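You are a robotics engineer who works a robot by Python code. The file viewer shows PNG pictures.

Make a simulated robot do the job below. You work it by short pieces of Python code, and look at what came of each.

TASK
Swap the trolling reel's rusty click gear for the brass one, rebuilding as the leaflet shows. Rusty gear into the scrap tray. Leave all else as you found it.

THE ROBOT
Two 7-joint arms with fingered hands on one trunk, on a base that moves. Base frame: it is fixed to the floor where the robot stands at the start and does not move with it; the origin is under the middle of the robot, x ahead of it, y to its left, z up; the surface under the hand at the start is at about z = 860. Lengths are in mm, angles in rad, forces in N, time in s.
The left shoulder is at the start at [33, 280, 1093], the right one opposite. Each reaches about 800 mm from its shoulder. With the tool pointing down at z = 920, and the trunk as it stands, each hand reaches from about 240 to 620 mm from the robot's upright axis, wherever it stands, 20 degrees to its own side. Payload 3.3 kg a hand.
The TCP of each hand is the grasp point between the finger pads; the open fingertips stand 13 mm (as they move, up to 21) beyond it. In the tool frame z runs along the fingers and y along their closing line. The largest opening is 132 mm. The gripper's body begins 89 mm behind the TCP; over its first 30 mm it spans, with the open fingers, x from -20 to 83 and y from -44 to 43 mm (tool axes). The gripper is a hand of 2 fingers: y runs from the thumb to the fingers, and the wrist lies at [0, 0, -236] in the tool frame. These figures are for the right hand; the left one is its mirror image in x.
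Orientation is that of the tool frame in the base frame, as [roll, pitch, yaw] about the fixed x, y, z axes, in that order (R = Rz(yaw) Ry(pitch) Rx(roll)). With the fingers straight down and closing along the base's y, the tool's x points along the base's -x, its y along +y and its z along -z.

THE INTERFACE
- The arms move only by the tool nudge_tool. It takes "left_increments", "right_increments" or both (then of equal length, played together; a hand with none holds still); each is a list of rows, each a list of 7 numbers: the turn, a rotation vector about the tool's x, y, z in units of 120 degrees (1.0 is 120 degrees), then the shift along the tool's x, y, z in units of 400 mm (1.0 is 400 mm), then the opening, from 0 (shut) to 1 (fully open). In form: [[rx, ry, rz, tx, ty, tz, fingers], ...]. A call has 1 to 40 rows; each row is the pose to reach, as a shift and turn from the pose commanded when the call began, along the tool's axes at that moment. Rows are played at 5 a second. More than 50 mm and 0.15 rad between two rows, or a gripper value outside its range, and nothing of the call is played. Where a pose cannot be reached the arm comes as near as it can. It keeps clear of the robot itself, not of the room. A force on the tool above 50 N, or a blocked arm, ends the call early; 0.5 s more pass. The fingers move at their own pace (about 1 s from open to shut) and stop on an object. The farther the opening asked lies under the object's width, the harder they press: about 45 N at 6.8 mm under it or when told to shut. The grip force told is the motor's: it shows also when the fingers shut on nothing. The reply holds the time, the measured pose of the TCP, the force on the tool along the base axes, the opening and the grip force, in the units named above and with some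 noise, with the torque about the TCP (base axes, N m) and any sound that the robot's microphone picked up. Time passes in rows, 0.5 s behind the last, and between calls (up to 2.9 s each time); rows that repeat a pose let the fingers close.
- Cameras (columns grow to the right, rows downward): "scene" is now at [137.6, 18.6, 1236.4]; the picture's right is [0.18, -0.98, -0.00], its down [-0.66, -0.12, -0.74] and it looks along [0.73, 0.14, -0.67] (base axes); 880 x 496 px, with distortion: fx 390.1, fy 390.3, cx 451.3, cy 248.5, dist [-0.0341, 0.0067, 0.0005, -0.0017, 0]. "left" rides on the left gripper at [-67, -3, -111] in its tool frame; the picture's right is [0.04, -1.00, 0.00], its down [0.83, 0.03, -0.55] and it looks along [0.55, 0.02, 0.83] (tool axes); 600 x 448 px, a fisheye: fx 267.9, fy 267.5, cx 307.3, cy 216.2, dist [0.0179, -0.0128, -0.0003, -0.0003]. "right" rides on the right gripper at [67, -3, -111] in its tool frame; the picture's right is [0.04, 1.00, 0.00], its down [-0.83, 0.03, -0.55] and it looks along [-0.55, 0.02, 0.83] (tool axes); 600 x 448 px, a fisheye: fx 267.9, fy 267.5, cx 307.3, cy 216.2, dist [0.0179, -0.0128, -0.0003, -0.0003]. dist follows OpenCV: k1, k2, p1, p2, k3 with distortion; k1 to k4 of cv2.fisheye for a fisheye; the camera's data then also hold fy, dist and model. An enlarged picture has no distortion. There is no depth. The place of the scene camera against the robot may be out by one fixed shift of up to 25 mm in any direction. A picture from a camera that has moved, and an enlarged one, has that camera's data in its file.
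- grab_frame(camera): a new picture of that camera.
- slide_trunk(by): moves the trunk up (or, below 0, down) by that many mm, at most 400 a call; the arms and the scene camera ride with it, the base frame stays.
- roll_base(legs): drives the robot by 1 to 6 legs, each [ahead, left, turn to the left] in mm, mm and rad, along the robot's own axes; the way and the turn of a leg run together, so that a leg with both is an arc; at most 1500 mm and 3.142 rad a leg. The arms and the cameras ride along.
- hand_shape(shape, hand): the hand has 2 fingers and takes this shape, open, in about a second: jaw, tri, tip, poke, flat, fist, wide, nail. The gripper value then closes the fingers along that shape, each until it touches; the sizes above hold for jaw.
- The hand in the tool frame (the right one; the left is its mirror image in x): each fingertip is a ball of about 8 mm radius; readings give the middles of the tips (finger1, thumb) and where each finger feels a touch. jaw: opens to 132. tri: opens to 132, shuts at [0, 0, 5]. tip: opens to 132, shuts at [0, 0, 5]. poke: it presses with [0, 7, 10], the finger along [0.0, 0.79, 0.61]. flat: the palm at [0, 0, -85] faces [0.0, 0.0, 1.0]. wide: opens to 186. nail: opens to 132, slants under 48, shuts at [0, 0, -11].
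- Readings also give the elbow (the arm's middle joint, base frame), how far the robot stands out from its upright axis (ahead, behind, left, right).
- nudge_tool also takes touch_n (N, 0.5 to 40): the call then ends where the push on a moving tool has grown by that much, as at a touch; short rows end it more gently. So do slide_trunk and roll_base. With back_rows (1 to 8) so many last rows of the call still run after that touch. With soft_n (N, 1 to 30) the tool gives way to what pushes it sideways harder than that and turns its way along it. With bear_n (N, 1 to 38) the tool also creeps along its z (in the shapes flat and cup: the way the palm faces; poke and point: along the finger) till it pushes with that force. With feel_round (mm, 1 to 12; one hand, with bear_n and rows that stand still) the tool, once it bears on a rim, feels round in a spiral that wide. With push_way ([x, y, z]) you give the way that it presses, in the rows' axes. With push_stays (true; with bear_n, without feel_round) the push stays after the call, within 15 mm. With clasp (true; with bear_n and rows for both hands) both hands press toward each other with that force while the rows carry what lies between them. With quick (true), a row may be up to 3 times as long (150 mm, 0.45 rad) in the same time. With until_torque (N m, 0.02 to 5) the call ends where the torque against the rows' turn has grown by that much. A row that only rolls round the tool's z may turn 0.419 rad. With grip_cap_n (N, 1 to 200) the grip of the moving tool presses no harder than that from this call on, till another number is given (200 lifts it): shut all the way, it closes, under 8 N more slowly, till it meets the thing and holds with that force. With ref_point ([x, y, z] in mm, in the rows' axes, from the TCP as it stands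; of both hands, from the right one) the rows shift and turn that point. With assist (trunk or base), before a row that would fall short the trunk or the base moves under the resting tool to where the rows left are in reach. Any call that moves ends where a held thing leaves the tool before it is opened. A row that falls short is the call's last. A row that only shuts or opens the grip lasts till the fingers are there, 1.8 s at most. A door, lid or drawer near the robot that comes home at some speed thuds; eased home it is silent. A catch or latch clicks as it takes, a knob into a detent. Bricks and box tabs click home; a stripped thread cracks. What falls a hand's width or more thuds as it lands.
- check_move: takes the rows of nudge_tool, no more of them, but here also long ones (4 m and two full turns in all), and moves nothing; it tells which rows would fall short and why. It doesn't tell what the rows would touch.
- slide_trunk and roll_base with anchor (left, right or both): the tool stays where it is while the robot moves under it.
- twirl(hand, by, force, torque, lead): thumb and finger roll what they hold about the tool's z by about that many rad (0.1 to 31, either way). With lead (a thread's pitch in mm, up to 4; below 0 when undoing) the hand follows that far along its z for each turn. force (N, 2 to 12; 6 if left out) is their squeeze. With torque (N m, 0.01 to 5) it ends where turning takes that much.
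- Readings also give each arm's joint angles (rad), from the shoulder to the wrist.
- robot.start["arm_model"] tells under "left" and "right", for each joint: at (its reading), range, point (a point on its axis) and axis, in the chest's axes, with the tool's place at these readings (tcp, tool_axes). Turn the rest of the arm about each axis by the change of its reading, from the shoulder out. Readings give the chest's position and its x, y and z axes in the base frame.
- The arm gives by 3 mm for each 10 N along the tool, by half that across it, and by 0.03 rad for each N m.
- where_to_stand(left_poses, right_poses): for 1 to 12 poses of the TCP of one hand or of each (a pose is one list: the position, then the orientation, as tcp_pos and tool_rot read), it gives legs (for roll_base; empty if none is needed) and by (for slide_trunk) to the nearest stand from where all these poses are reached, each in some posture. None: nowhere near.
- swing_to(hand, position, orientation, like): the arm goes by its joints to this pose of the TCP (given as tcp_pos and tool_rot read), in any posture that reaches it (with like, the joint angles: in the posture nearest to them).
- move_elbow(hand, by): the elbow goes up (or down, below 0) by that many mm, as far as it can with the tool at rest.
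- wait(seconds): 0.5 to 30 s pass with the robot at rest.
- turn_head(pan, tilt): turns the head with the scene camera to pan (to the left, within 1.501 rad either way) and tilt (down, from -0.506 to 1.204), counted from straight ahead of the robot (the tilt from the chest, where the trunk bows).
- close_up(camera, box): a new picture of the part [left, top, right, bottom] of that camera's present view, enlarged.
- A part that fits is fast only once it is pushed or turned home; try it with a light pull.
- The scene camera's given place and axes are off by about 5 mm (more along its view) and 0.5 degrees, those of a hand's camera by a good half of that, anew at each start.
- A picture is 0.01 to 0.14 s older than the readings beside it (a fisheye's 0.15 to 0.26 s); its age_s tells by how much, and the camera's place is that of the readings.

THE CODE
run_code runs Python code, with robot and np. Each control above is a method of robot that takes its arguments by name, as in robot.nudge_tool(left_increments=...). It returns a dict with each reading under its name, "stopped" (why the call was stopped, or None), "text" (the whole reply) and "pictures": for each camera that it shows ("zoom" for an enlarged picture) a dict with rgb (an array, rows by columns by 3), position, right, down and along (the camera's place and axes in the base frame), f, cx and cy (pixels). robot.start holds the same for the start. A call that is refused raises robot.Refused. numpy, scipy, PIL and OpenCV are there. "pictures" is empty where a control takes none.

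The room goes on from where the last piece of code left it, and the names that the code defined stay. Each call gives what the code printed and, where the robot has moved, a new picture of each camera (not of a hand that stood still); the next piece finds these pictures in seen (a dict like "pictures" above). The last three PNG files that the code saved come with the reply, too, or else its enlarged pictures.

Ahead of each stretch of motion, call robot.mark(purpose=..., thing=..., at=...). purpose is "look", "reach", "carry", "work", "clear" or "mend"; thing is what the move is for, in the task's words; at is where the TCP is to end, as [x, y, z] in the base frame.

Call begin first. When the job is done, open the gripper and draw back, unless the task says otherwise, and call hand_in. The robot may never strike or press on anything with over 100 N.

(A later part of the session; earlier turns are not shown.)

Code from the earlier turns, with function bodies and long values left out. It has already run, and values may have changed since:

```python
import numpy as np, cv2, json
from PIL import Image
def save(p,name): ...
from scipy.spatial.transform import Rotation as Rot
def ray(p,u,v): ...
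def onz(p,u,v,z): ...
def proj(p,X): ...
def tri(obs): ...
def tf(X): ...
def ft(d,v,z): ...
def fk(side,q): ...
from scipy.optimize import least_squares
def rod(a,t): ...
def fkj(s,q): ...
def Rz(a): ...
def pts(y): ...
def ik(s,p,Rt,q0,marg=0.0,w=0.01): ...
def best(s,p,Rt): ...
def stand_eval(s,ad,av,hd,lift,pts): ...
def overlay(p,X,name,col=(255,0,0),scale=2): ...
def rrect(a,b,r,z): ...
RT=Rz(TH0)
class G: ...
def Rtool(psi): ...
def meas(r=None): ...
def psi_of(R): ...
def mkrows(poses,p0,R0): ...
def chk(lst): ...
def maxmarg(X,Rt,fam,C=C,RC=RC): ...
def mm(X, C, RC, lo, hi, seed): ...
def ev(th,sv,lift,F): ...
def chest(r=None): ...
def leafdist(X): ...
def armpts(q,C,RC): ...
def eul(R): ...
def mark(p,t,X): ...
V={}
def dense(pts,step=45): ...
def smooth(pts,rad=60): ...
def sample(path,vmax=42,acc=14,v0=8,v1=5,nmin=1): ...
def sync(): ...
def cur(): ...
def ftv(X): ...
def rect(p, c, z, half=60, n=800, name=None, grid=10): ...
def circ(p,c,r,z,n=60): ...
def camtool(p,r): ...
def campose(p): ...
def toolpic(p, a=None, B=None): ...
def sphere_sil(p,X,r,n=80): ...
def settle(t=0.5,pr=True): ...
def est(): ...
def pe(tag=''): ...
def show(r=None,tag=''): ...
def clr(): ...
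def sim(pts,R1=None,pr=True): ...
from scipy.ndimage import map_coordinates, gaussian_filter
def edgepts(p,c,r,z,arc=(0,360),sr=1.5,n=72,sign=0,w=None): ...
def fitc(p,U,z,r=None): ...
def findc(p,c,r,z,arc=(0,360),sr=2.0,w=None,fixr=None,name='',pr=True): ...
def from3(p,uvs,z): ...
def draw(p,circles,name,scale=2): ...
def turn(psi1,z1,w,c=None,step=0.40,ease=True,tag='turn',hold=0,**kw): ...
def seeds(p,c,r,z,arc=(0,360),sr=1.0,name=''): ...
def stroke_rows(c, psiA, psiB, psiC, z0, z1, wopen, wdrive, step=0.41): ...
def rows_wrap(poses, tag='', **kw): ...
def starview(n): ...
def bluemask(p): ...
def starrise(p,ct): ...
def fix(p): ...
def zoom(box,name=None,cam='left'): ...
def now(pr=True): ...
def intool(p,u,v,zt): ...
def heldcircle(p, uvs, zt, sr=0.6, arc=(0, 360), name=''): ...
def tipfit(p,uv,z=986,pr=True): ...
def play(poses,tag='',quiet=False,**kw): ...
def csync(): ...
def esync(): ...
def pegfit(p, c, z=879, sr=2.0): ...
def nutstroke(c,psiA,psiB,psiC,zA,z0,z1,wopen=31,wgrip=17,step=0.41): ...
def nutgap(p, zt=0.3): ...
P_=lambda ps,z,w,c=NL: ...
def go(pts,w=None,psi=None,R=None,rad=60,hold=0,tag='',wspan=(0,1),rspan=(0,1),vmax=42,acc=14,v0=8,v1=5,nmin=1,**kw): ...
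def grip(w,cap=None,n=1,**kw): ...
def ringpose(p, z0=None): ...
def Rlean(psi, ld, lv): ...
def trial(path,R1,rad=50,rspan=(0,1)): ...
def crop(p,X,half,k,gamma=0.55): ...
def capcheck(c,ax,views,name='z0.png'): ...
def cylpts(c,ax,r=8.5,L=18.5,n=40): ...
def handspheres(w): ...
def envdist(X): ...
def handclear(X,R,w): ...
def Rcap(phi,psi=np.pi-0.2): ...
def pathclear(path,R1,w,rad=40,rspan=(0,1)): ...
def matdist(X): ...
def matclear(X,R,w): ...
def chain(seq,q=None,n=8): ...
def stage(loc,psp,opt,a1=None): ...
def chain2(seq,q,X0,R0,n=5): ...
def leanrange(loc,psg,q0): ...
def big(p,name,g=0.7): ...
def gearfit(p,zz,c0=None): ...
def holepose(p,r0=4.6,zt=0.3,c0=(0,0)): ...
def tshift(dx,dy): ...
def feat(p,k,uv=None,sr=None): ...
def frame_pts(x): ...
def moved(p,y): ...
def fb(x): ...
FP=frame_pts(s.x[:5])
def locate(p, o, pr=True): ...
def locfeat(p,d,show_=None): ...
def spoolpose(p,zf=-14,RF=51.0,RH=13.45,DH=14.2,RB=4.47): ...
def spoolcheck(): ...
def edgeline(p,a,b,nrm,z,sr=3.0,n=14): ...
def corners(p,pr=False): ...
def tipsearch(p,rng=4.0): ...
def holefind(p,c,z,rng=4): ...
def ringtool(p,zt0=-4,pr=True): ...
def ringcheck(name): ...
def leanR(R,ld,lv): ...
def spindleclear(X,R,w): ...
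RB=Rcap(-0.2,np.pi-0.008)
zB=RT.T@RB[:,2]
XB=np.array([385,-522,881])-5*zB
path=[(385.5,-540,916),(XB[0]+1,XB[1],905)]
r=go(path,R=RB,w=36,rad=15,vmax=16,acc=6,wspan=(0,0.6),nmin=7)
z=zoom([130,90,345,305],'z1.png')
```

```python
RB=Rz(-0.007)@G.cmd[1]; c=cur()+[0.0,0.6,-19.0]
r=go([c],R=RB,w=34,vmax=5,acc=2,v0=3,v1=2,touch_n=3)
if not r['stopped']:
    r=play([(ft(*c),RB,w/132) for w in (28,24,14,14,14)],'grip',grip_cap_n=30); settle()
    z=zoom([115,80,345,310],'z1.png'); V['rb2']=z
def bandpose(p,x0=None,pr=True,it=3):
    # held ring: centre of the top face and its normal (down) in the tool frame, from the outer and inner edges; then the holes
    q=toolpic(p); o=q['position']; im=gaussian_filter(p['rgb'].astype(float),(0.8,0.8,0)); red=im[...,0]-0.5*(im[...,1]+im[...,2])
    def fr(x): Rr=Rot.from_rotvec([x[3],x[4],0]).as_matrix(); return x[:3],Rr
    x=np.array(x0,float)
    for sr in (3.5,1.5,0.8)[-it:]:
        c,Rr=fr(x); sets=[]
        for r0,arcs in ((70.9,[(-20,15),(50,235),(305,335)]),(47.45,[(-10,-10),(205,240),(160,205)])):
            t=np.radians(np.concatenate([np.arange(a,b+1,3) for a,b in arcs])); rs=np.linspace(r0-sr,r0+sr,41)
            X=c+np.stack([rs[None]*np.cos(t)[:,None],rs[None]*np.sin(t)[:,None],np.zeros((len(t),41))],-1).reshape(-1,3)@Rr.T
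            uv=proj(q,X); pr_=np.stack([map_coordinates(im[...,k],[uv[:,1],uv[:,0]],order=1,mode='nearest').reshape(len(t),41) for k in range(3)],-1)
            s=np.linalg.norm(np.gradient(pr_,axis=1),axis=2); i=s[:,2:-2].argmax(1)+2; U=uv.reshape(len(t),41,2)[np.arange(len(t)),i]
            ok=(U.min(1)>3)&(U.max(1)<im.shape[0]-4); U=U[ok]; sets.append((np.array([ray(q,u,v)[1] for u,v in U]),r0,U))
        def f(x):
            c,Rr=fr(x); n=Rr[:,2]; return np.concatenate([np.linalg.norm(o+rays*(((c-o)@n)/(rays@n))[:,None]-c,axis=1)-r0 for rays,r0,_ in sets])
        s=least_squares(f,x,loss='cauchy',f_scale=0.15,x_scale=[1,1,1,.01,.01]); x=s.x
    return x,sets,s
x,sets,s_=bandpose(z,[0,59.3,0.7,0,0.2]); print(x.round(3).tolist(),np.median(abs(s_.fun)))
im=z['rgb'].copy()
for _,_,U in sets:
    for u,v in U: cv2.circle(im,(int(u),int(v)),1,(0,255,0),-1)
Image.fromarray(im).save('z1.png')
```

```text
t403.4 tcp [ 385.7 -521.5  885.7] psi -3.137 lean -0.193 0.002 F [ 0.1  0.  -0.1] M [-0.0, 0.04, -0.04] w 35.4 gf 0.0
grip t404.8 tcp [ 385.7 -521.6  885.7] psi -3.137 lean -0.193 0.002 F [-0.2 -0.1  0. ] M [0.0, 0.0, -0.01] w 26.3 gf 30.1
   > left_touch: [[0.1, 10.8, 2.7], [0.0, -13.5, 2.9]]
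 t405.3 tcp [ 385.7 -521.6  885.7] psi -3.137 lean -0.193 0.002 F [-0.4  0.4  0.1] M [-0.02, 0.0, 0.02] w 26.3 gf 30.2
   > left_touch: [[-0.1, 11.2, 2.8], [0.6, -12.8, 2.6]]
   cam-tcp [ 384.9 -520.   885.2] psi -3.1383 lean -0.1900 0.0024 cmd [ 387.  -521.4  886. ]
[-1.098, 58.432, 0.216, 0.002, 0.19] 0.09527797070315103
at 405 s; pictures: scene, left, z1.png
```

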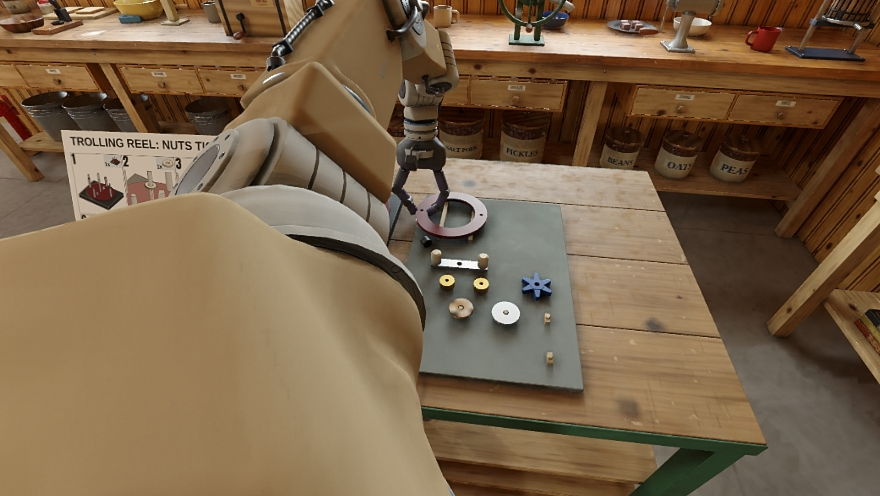

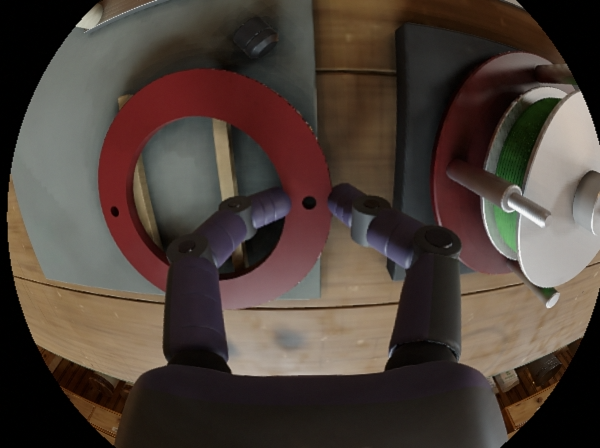

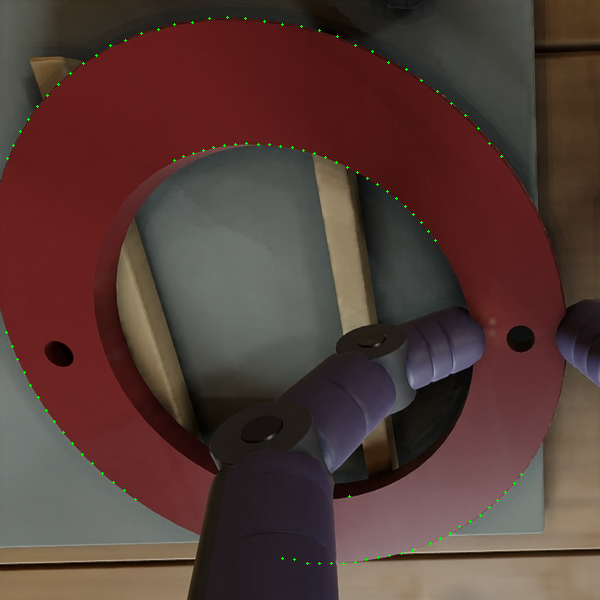

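```python
print(G.st['left_fingertips'])
mark('carry','red ring',(367.5,-326,946))
c=cur(); r=go([c+[0,0,16]],vmax=3.5,acc=1,v0=1.5,v1=2)
def trackband(z,x,scan=True):
    best=None
    for a in ((0,-0.03,0.03,0.06,0.1,0.15) if scan else (0,)):
        x1=np.array(x,float); x1[3]+=a; x1[2]+=59*np.sin(a)
        try: xx,sets,s=bandpose(z,x1)
        except Exception as e: continue
        sc=np.mean(np.abs(s.fun)<0.25)*len(s.fun)
        if best is None or sc>best[0]: best=(sc,xx,sets,s)
    print('   band',best[1].round(3).tolist(),'inliers %d/%d'%(best[0],len(best[3].fun))); return best[1]
settle(); z=zoom([105,75,345,315],'z1.png'); xa=trackband(z,x)
print(G.st['left_fingertips'])
```

```text
[[0.3, 16.6, 2.9], [0.1, -17.6, 4.0]]
 t406.8 tcp [ 387.1 -521.1  901.3] psi -3.136 lean -0.191 0.004 F [ 0.  -0.9 -1.1] M [0.09, -0.01, 0.02] w 24.7 gf 30.2
   > left_touch: [[0.4, 13.0, 2.7], [-0.2, -12.0, 3.4]]
 t407.3 tcp [ 387.1 -520.9  901.7] psi -3.136 lean -0.191 0.004 F [-0.1 -0.1 -2. ] M [0.13, -0.02, 0.03] w 24.7 gf 30.0
   > left_touch: [[0.0, 13.4, 3.2], [0.4, -12.2, 2.5]]
   cam-tcp [ 386.  -520.4  902.6] psi -3.1381 lean -0.1895 0.0067 cmd [ 387.  -521.4  902. ]
   band [-0.335, 59.499, 7.157, 0.108, 0.201] inliers 96/114
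[[0.3, 17.3, 4.1], [0.4, -16.7, 2.0]]
at 407 s; pictures: scene, left, z1.png
```

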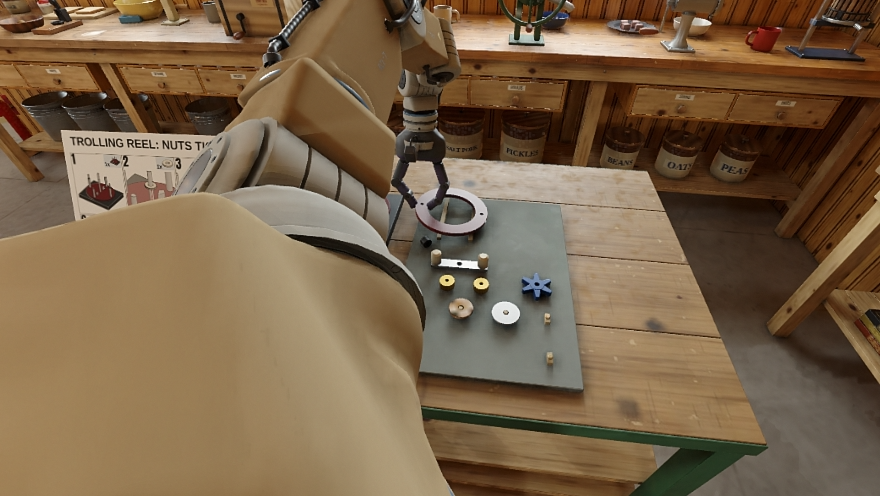

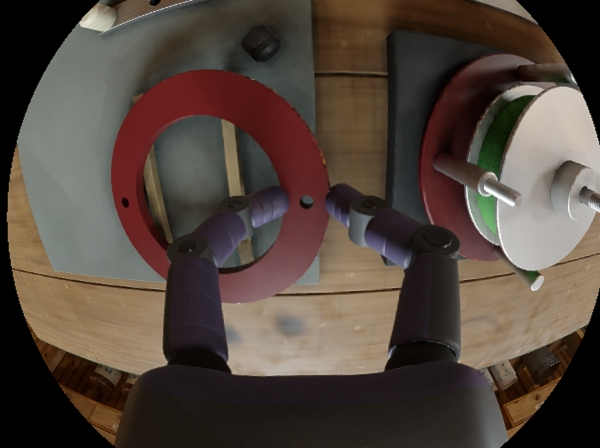

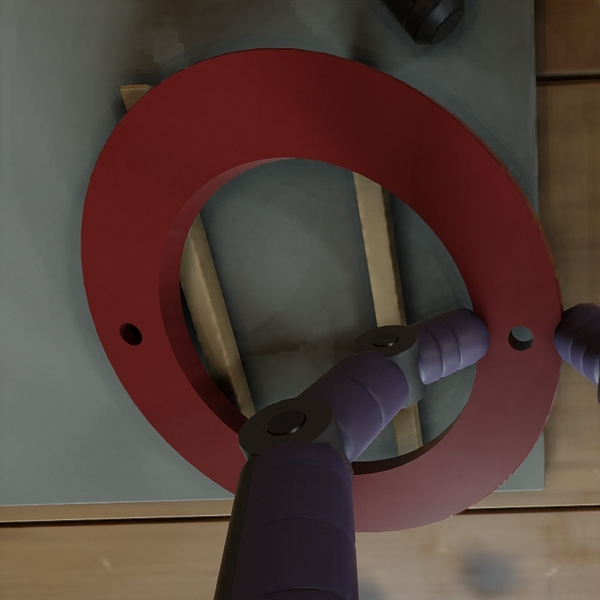

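```python
settle(1.5); z=zoom([105,75,345,315],'z1.png'); xb=trackband(z,xa); print(G.st['left_fingertips'])
for xx in (x,xa,xb): print('top at pinch',round(xx[2]-xx[1]*np.tan(xx[3]),2),'inner edge top',round(xx[2]-47.45*np.sin(xx[3]),2))
zz_=zoom([265,165,355,240],'z2.png')
```

```text
t408.8 tcp [ 385.  -522.1  902.2] psi -3.138 lean -0.192 -0.001 F [-0.2  0.1 -1.8] M [0.11, -0.0, 0.02] w 24.7 gf 30.6
   > left_touch: [[0.5, 12.5, 3.1], [-0.1, -11.7, 3.3]]
   cam-tcp [ 386.  -521.8  902.6] psi -3.1396 lean -0.1907 0.0001 cmd [ 387.  -521.4  902. ]
   band [-0.335, 59.53, 7.233, 0.107, 0.197] inliers 96/114
[[0.3, 17.3, 4.1], [0.4, -16.7, 2.0]]
top at pinch 0.13 inner edge top 0.14
top at pinch 0.72 inner edge top 2.05
top at pinch 0.81 inner edge top 2.15
at 409 s; pictures: scene, z1.png, z2.png
```

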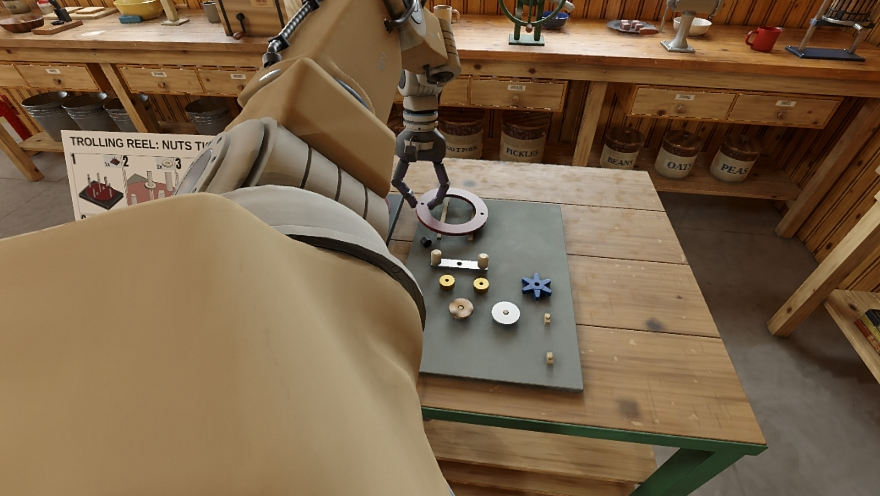

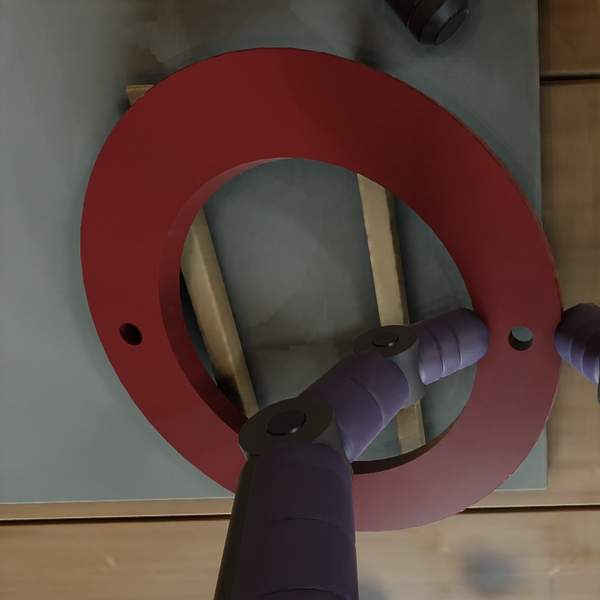

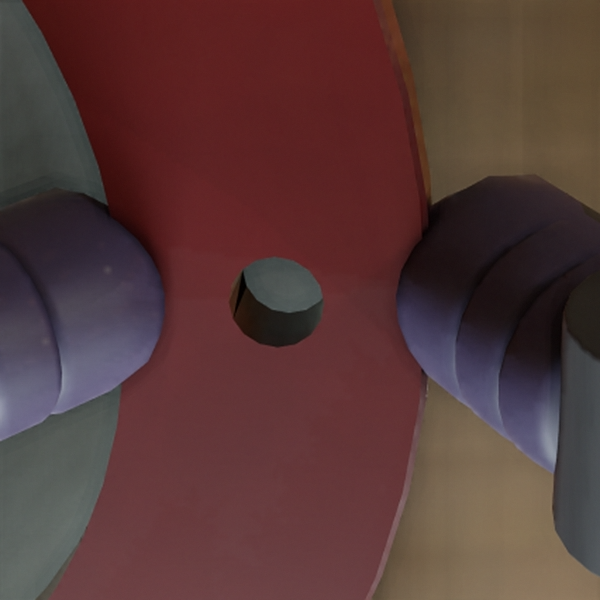

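```python
RB2=leanR(G.cmd[1],-0.004,-0.107)
path=[(386,-522,1012),(369,-345,1020),(369,-326,1002),(369,-326,975)]
pathclear(path,RB2,24,rad=24,rspan=(0.15,0.7)); trial(path,RB2,rad=24,rspan=(0.15,0.7))
r=go(path,R=RB2,rad=[26,14,10],rspan=(0.15,0.7),vmax=24,acc=5,v0=3,v1=3); clr(); settle()
z=zoom([105,75,345,315],'z1.png'); xc=trackband(z,xb); V['rb3']=z
z2=zoom([265,165,355,240],'z2.png')
```

```text
{'sheet': (89.3, [369.0, -326.0, 985.0]), 'foot': (130.5, [387.0, -521.0, 912.0]), 'plate': (32.8, [387.0, -521.0, 912.0]), 'red': (39.3, [387.0, -521.0, 912.0]), 'pillar': (10.1, [369.0, -326.0, 975.0]), 'fin': (148.6, [369.0, -326.0, 975.0])}
every row is in reach
   sim min clearance 129 max err 0.1 min margin 0.3
 t412.9 tcp [ 364.6 -325.8  975.8] psi 3.121 lean -0.195 -0.102 F [-0.4  0.2 -2.6] M [0.12, -0.02, 0.03] w 24.4 gf 30.2
   > left_touch: [[-0.7, 12.0, 2.9], [-0.8, -12.0, 3.1]]
   leaflet clearance upper/fore/wrist/hand [138, 133, 202, 180] elbow [ 197. -429. 1259.] q [-0.206, 1.791, -1.234, 0.515, -0.759, 1.457, 0.452]
 t413.4 tcp [ 365.4 -326.   975.7] psi 3.121 lean -0.195 -0.102 F [-0.3 -0.4 -2.3] M [0.13, -0.01, 0.0] w 24.4 gf 30.0
   > left_touch: [[-0.2, 11.3, 2.5], [0.4, -11.9, 3.1]]
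   cam-tcp [ 364.3 -324.9  974.7] psi 3.1221 lean -0.1933 -0.1010 cmd [ 369. -326.  975.]
   band [0.07, 58.85, 7.915, 0.115, 0.191] inliers 93/114
at 413 s; pictures: scene, left, z1.png, z2.png
```

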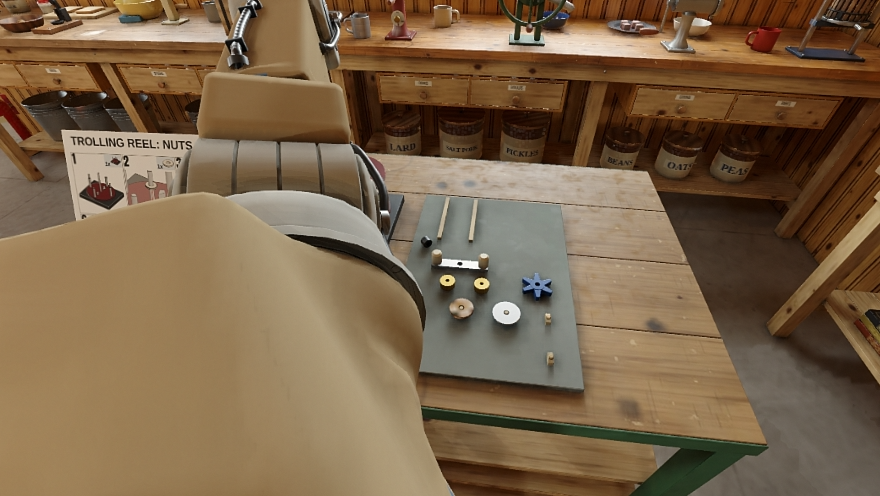

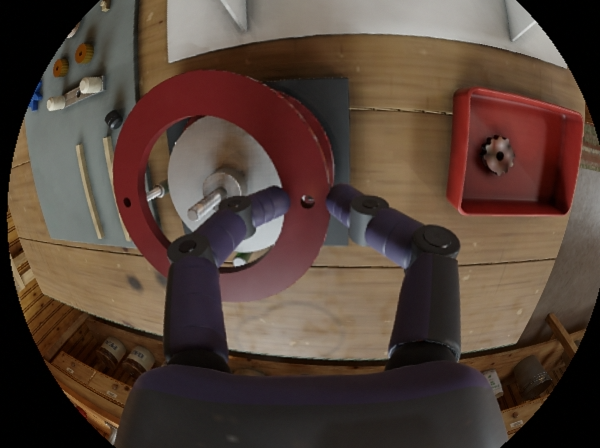

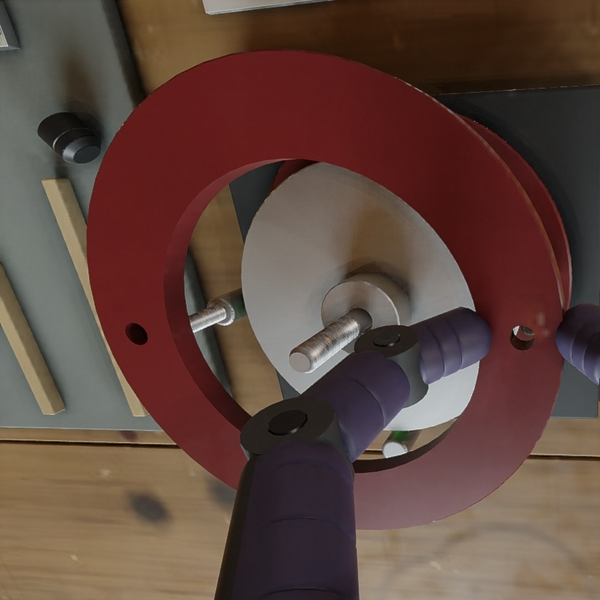

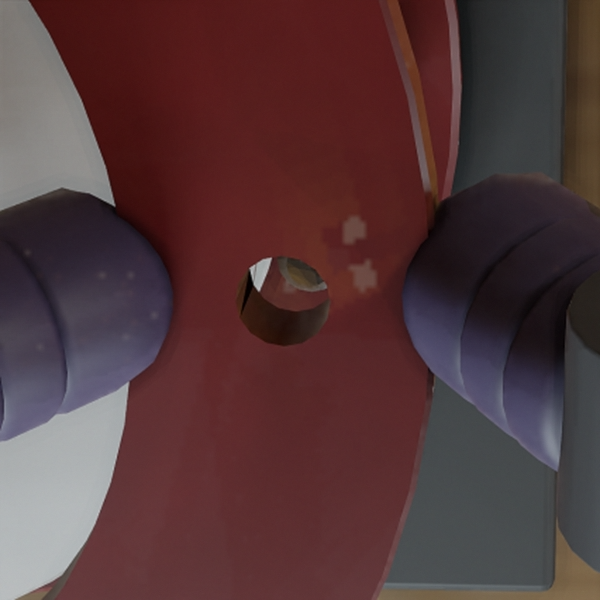

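```python
def bandholes(p,x):
    q=toolpic(p); Rr=Rot.from_rotvec([x[3],x[4],0]).as_matrix(); c=x[:3]; im=gaussian_filter(p['rgb'][...,0].astype(float)-p['rgb'][...,1],0.7); out=[]
    t=np.linspace(0,2*np.pi,36,endpoint=False)
    for sg in (-1,1):
        h=np.array([0,sg*59.5]); 
        for sr in (2.5,1.0,0.6):
            rs=np.linspace(3.5-sr,3.5+sr,41); L=np.stack([h[0]+rs[None]*np.cos(t)[:,None],h[1]+rs[None]*np.sin(t)[:,None],np.zeros((36,41))],-1)
            uv=proj(q,c+L.reshape(-1,3)@Rr.T); v=map_coordinates(im,[uv[:,1],uv[:,0]],order=1,mode='nearest').reshape(36,41)
            i=np.gradient(v,axis=1)[:,2:-2].argmax(1)+2; P=L[np.arange(36),i][:,:2]
            s=least_squares(lambda y:np.linalg.norm(P-y[:2],axis=1)-y[2],[*h,3.5],loss='cauchy',f_scale=0.1); h=s.x[:2]
        out.append(c+Rr@np.array([h[0],h[1],0])); print('    hole',sg,s.x.round(2).tolist(),'res %.2f'%np.median(abs(s.fun)))
    return np.array(out),Rr[:,2]
H,nrm=bandholes(z,xc); print(H.round(2))
zw=zoom([175,65,375,265],'z1.png')
o={k:proj(zw,ft(*FP[k]))[0] for k in ('S','Q','K2','B','A')}; print(o)
def corner2(p):
    dn,e1=edgeline(p,(293,-305),(293,-325),(-1,0),880); ds,e2=edgeline(p,(297,-301),(315,-301),(0,1),880); print('    K2',293-dn,-301+ds,e1,e2); return proj(p,ft(293-dn,-301+ds,880))[0]
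uv,r_,sc=tipsearch(zw); print(uv,r_,sc); uq,rq,U=feat(zw,'Q',None,sr=1.5); print(uq,rq)
T,R,q=locate(zw,{'S':uv,'Q':uq,'K2':corner2(zw)})
Hw=T+(H+7*nrm)@(RT.T@R).T; print('hole bottoms',Hw.round(2),'normal',(RT.T@R@nrm).round(4)*1000)
draw(q,[(FP['S'][:2],2.87,986),(FP['Q'][:2],5.2,937),(FP['B'][:2],3,956.2),(FP['A'][:2],5.3,937),(FP['A'][:2],3,945)],'z1.png',2)
```

```text
hole -1 [-0.27, -59.18, 3.56] res 0.06
    hole 1 [0.26, 59.58, 3.46] res 0.09
[[ -0.8   0.1   1.2]
 [  1.  118.   14.7]]
{'S': array([ 94.5, 467.2]), 'Q': array([227.3, 588.7]), 'K2': array([516.7,  84. ]), 'B': array([410.8, 419.5]), 'A': array([-68.1, 420.8])}
[100.7 464.3] 2.922953992851501 29.310901151393697
[231.3 587.9] 4.738292456281131
    K2 291.7332511018484 -300.3275692291758 0.04476259053130604 0.023147811344022315
   located tcp [364.77, -326.23, 974.89] shift [0.667, -1.304, 0.213, 0.0, 0.001, -0.0] res [-0.3  0.6  0.1 -0.9  0.2  0.1]
hole bottoms [[ 363.7 -326.3  966.9]
 [ 362.9 -445.1  965.5]] normal [  -3.4   11.6 -999.9]
at 413 s; pictures: z1.png
```

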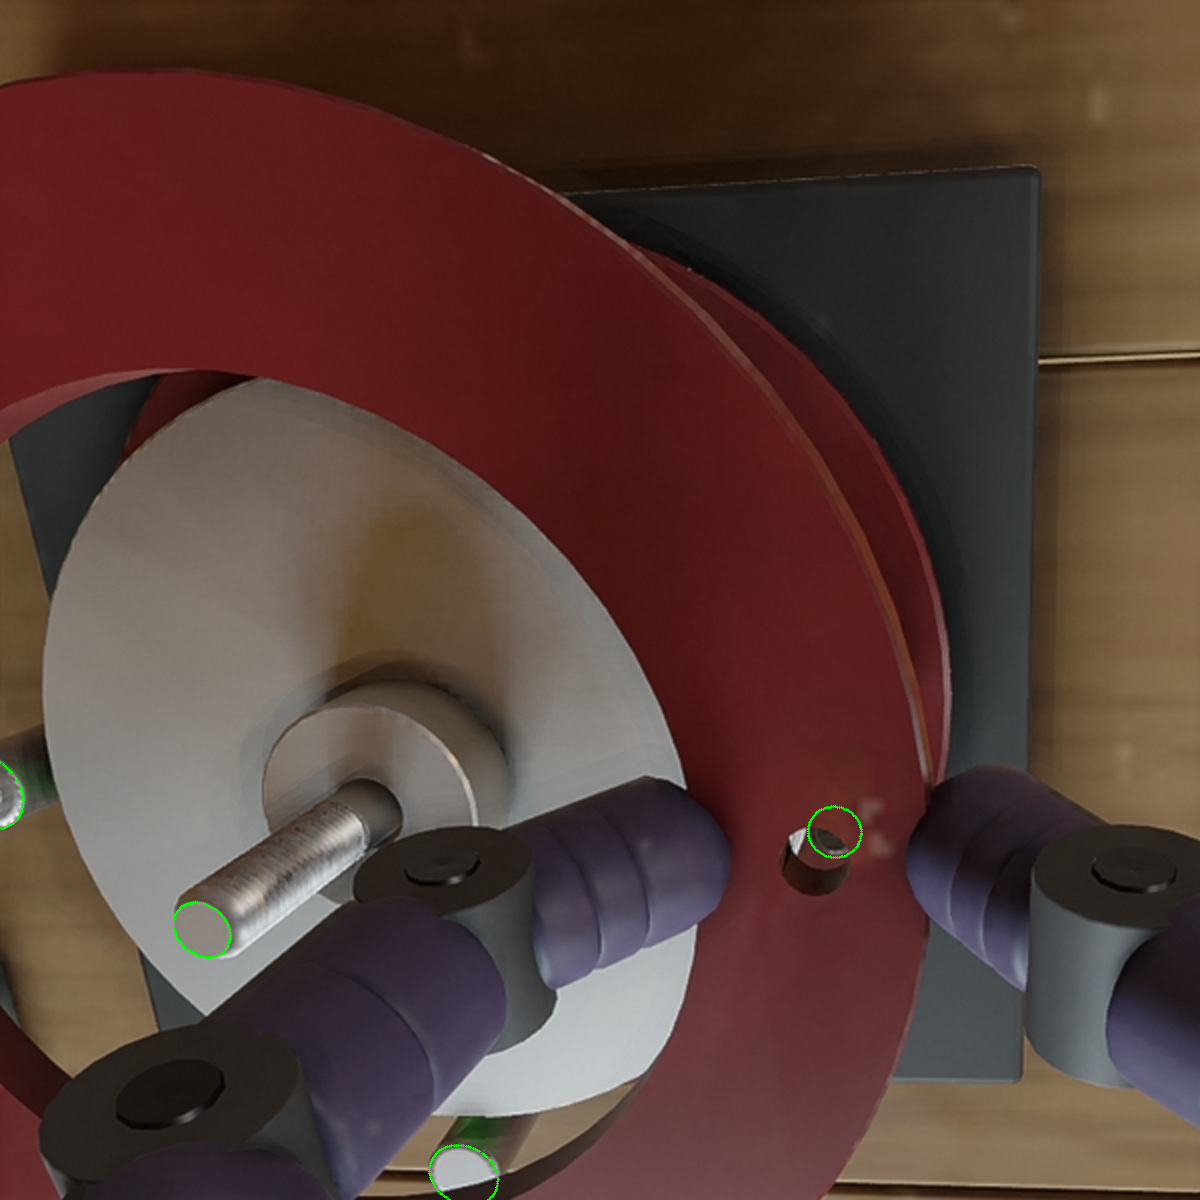

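```python
RB3=Rz(0.0084)@leanR(G.cmd[1],0.003,-0.013); c=cur()+[2.7,0.3,-7.5]
r=go([c],R=RB3,nmin=4,vmax=4,v0=2,v1=1.5,acc=2); settle()
def ringcheck2(x):
    z=zoom([105,75,345,315],'z0.png'); x=trackband(z,x,False); H,nrm=bandholes(z,x)
    zw=zoom([175,65,375,265]); uv,r_,sc=tipsearch(zw); print('   tip',uv,round(r_,2),round(sc)); o={'S':uv,'K2':corner2(zw)}
    T,R,q=locate(zw,o); Hw=T+(H+7*nrm)@(RT.T@R).T; print('hole bottoms',Hw.round(2).tolist(),'normal',(RT.T@R@nrm).round(4)*1000)
    z2=zoom([280,175,335,230]); dq=q['position']-zw['position']; q2=dict(z2); q2['position']=q['position']
    draw(q2,[(FP['B'][:2],3,956.2),(FP['B'][:2],2.05,957.2)],'z2.png',1); return x,Hw,q
xd,Hw,q=ringcheck2(xc)
```

```text
t414.9 tcp [ 367.  -325.2  967.3] psi 3.126 lean -0.190 -0.119 F [ 0.1 -0.3 -1.8] M [0.13, 0.02, -0.03] w 24.3 gf 30.3
   > left_touch: [[0.8, 12.5, 2.9], [0.5, -12.5, 2.9]]
 t415.4 tcp [ 366.8 -325.4  967. ] psi 3.126 lean -0.190 -0.119 F [-0.1  0.3 -1.7] M [0.15, 0.01, -0.02] w 24.3 gf 29.7
   > left_touch: [[-0.1, 12.3, 3.0], [-0.2, -12.1, 3.3]]
   cam-tcp [ 367.7 -324.6  966.4] psi 3.1262 lean -0.1914 -0.1174 cmd [ 371.7 -325.7  967.5]
   band [0.076, 58.782, 7.665, 0.112, 0.194] inliers 97/114
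    hole -1 [-0.34, -59.26, 3.54] res 0.08
    hole 1 [0.34, 59.59, 3.47] res 0.07
   tip [ 78.9 462.4] 2.93 26
    K2 292.4389419059477 -299.9278209720937 0.03565627400275467 0.03857314526404215
   located tcp [367.47, -326.4, 967.76] shift [-0.372, -1.73, 1.29, 0.0, -0.001, -0.001] res [-0.3 -0.2  0.3  0.3]
hole bottoms [[366.39, -326.45, 959.8], [366.55, -445.31, 960.62]] normal [    2.4    -6.9 -1000. ]
at 415 s; pictures: scene, left, z0.png, z2.png
```

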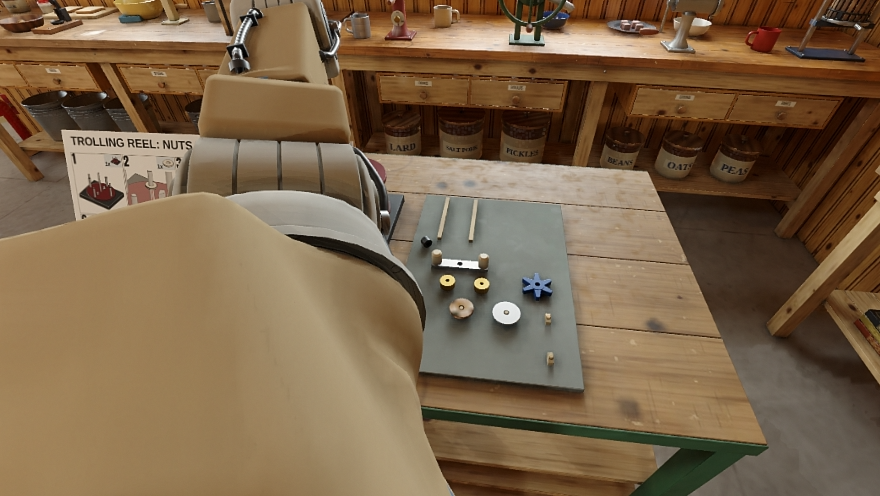

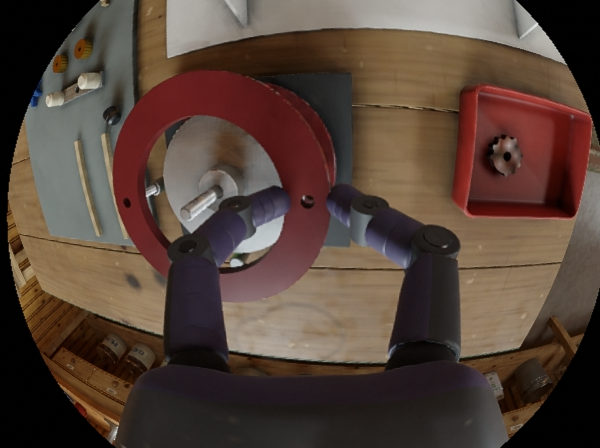

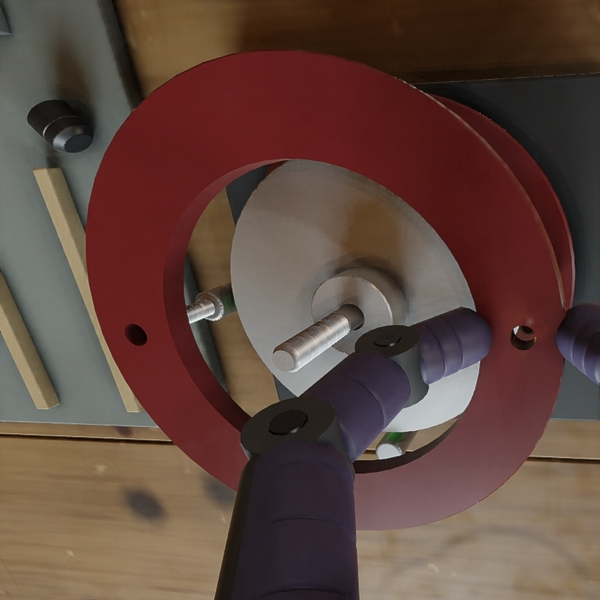

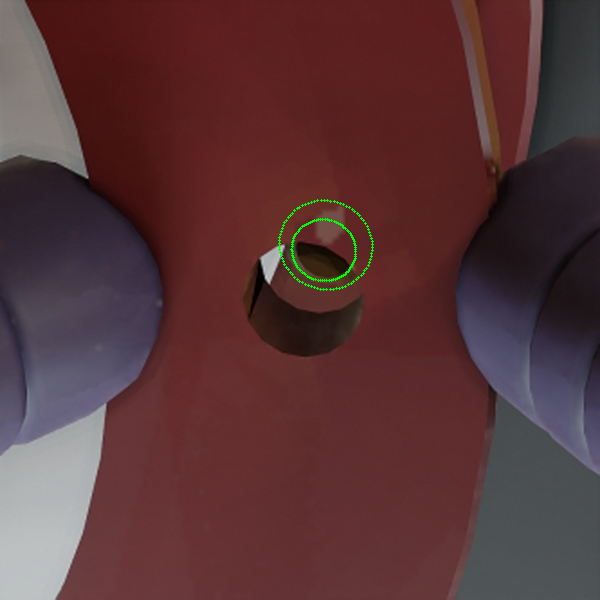

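```python
c=cur()+[-0.15,0.7,0]
r=play([(ft(*(c-[0,0,d])),G.cmd[1],G.g) for d in (0.3,1.2,2.2,3.2,4.4,6,8,10.5)],'down',touch_n=2.5); settle()
z=zoom([105,75,345,315],'z1.png'); xe=trackband(z,xd,False)
```

```text
down t417.4 tcp [ 366.4 -325.   956.7] psi 3.126 lean -0.190 -0.119 F [-0.2 -0.  -1.6] M [0.09, -0.01, 0.0] w 24.3 gf 29.7
   > left_touch: [[-0.4, 12.4, 3.0], [0.6, -11.8, 2.3]]
 t417.9 tcp [ 366.4 -325.   956.7] psi 3.126 lean -0.190 -0.119 F [-0.2 -0.1 -1.6] M [0.09, 0.0, 0.01] w 24.3 gf 29.3
   > left_touch: [[-0.1, 11.6, 2.5], [0.1, -12.3, 2.9]]
   cam-tcp [ 367.  -325.3  957.2] psi 3.1234 lean -0.1909 -0.1159 cmd [ 371.5 -325.   957. ]
   band [0.105, 58.756, 7.715, 0.112, 0.166] inliers 94/114
at 418 s; pictures: scene, left, z1.png
```

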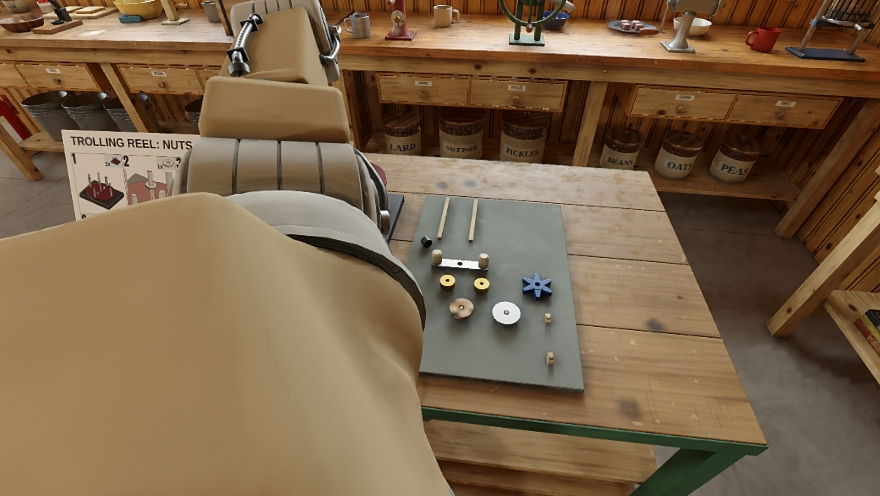

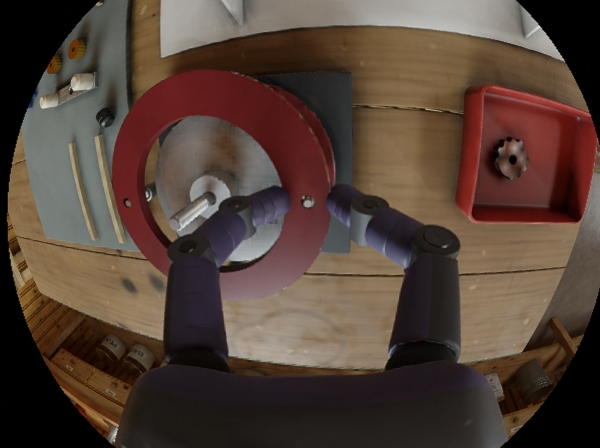

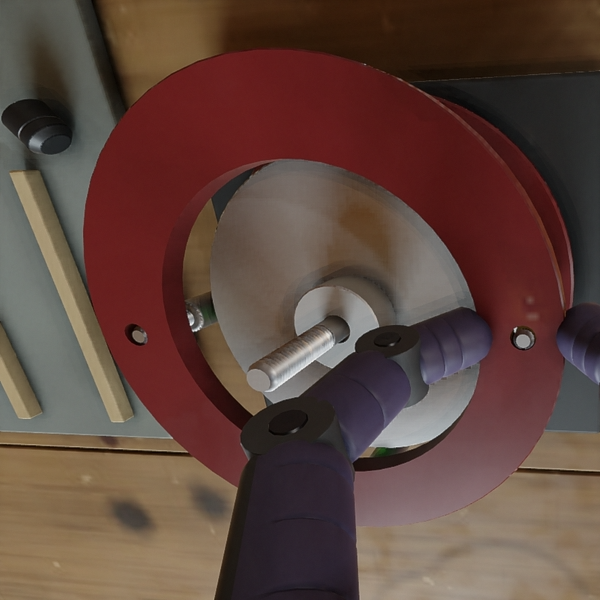

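```python
c=cur()
r=play([(ft(*(c-[0,0,d])),G.cmd[1],G.g) for d in (2,4.5,7,8.5,9.7,10.7,11.5)],'down',touch_n=2.5)
mark('clear','red ring',(367,-326,1000))
c=cur(); r=play([(ft(*(c+[0,0,dz])),G.cmd[1],w/132) for w,dz in ((20,0.3),(26,0.8),(31,1.5),(34,2.5))],'open'); settle()
z=zoom([105,75,345,315],'z1.png'); V['rb5']=z
```

```text
down t419.7 tcp [ 366.1 -325.9  946.1] psi 3.126 lean -0.190 -0.119 F [0.6 0.7 0.1] M [0.12, 0.02, 0.01] w 24.2 gf 29.7
   > left_touch: [[-0.1, 12.0, 2.9], [0.3, -12.2, 3.0]]
open t421.2 tcp [ 365.6 -325.9  948.6] psi 3.128 lean -0.190 -0.122 F [ 0.6 -0.4 -0.7] M [0.0, -0.02, -0.02] w 33.4 gf 0.0
 t421.7 tcp [ 365.6 -325.9  948.5] psi 3.126 lean -0.190 -0.121 F [-0.  -0.5  0.3] M [0.01, 0.0, 0.01] w 34.5 gf 0.2
   cam-tcp [ 365.7 -325.2  949.1] psi 3.1241 lean -0.1921 -0.1184 cmd [ 371.5 -325.   948. ]
at 422 s; pictures: scene, left, z1.png
```

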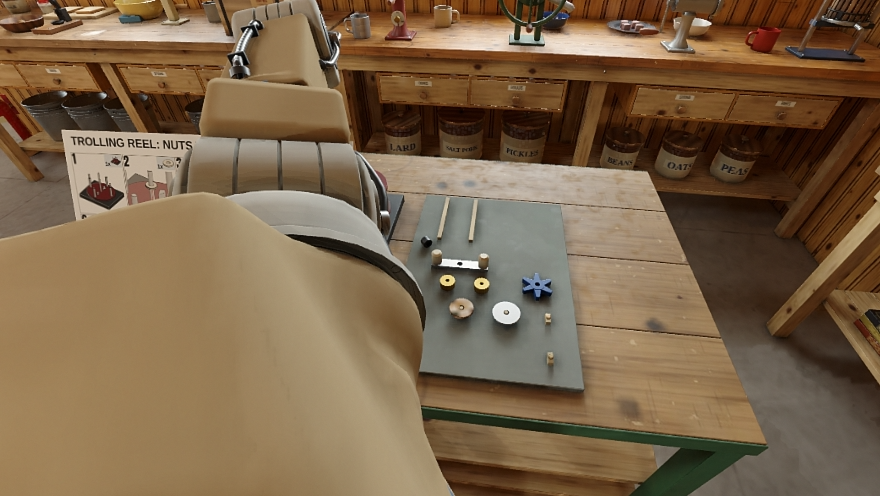

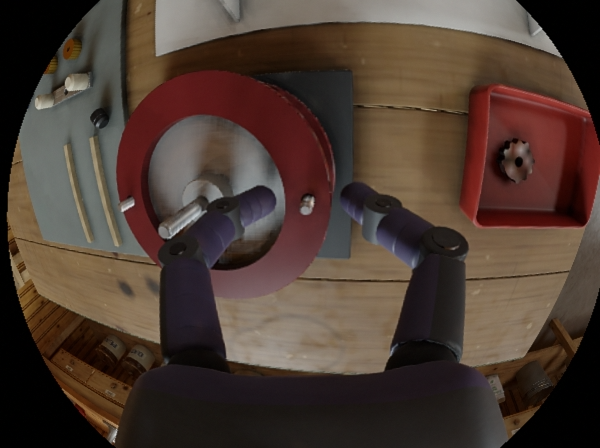

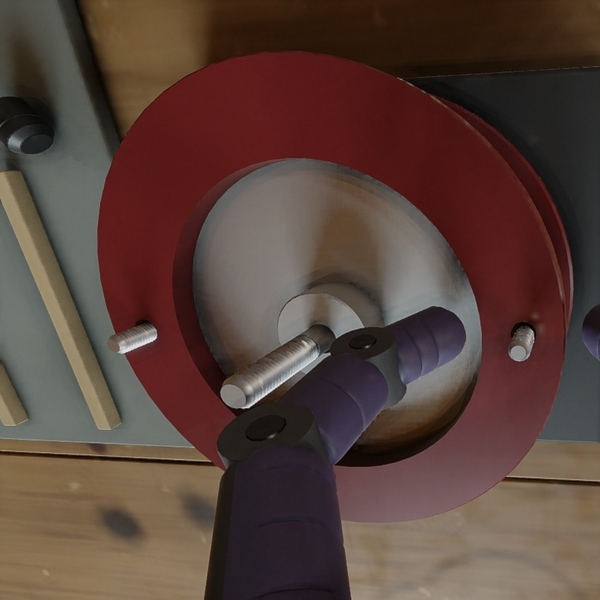

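```python
T,R,q=locfeat(z,{'S':(234,396),'A':(114,345),'B':(518,353)})
xe=trackband(z,[0.5,58.7,10.5,0.115,0.19],False); Rr=Rot.from_rotvec([xe[3],xe[4],0]).as_matrix(); print('ring top',T+RT.T@R@xe[:3],'normal',(RT.T@R@Rr[:,2]*1000))
esync(); c=cur()
mark('reach','thumb nut 1',(206.2,-595.4,883.5))
path=[(c[0]+4,c[1]+3,1016),(355,-560,1010),(215,-597,960),(206.2,-595.4,925),(206.2,-595.4,903)]
pathclear(path,Rtool(np.pi),34,rad=22,rspan=(0.2,0.6)); trial(path,Rtool(np.pi),rad=40,rspan=(0.2,0.6))
```

```text
{'S': [232.6, 396.1], 'A': [112.8, 345.7], 'B': [517.7, 353.2]}
   located tcp [366.69, -326.12, 948.74] shift [0.969, -0.938, -0.413, -0.001, -0.0, 0.002] res [-0.  -0.   0.1  0.8 -0.1 -0.6]
   band [0.51, 58.664, 10.914, 0.126, 0.188] inliers 94/114
ring top [ 365.6 -385.7  945.1] normal [   -4.8     4.6 -1000. ]
{'sheet': (64.0, [359.0, -503.0, 1011.0]), 'foot': (90.5, [206.0, -595.0, 903.0]), 'plate': (62.4, [366.0, -325.0, 959.0]), 'red': (53.8, [366.0, -325.0, 959.0]), 'pillar': (8.2, [366.0, -325.0, 959.0]), 'fin': (139.1, [206.0, -595.0, 913.0])}
every row is in reach
   sim min clearance 117 max err 0.1 min margin 0.3
at 422 s; pictures: scene
```

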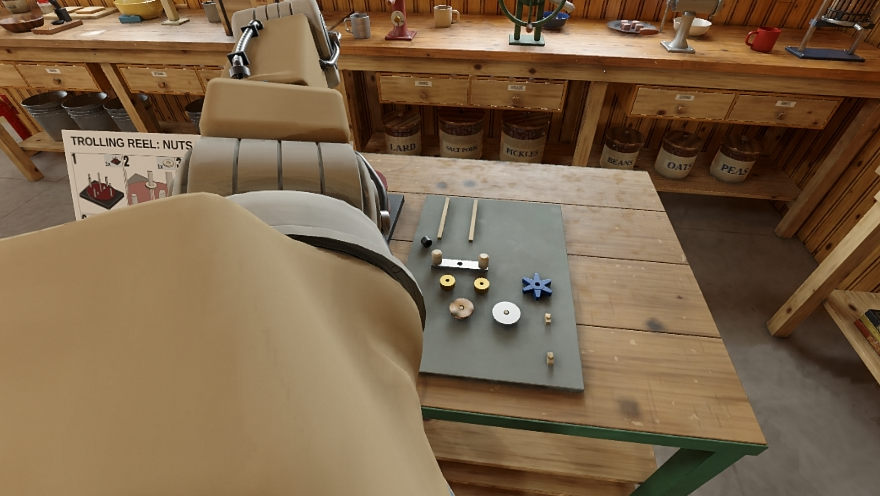

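```python
path=[(c[0]+4,c[1]+3,1016),(355,-560,1010),(213,-597,962),(202,-595.4,928),(202,-595.4,903)]
r=go(path,psi=np.pi,w=36,rad=[22,60,40,14],rspan=(0.2,0.6),v0=4,acc=11); clr(); settle()
z=zoom([265,135,355,225],'z1.png'); V['n1']=z
def nutfit(p,zz,c0,pr=True):
    c,r=holefind(p,c0,zz,5); c,r,U=findc(p,c,3.3,zz,sr=0.7,w=(1,0,0),pr=False); co,ro,U2=findc(p,c,11.9,zz,sr=1.0,pr=False,arc=(-100,100))
    if pr: print('   nut z',zz,'bore',c.round(2),round(r,2),'outer',co.round(2),round(ro,2),'tcp',tf(campose(p)[0]))
    return c,r
cn,rn=nutfit(z,882,(206.2,-595.4)); draw(z,[(cn,rn,882),(cn,12,882),(cn,12,869.5)],'z1.png',1)
```

```text
t425.7 tcp [ 206.8 -596.4  902. ] psi -3.128 lean 0.006 0.003 F [-0.4 -0.2 -0.3] M [0.01, 0.01, -0.03] w 36.5 gf 0.0
   leaflet clearance upper/fore/wrist/hand [179, 134, 121, 119] elbow [ 181. -417. 1300.] q [0.314, 1.881, -0.693, 2.208, -1.093, 0.016, 1.63]
 t426.2 tcp [ 206.8 -596.4  902.1] psi -3.128 lean 0.006 0.003 F [0.  0.3 0. ] M [-0.01, -0.0, -0.04] w 36.5 gf 0.0
   cam-tcp [ 206.5 -597.1  902. ] psi -3.1275 lean 0.0073 0.0040 cmd [ 202.  -595.4  903. ]
   nut z 882 bore [ 205.  -595.5] 3.32 outer [ 205.  -595.4] 12.36 tcp [ 206.5 -597.1  902. ]
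at 426 s; pictures: scene, left, z1.png
```

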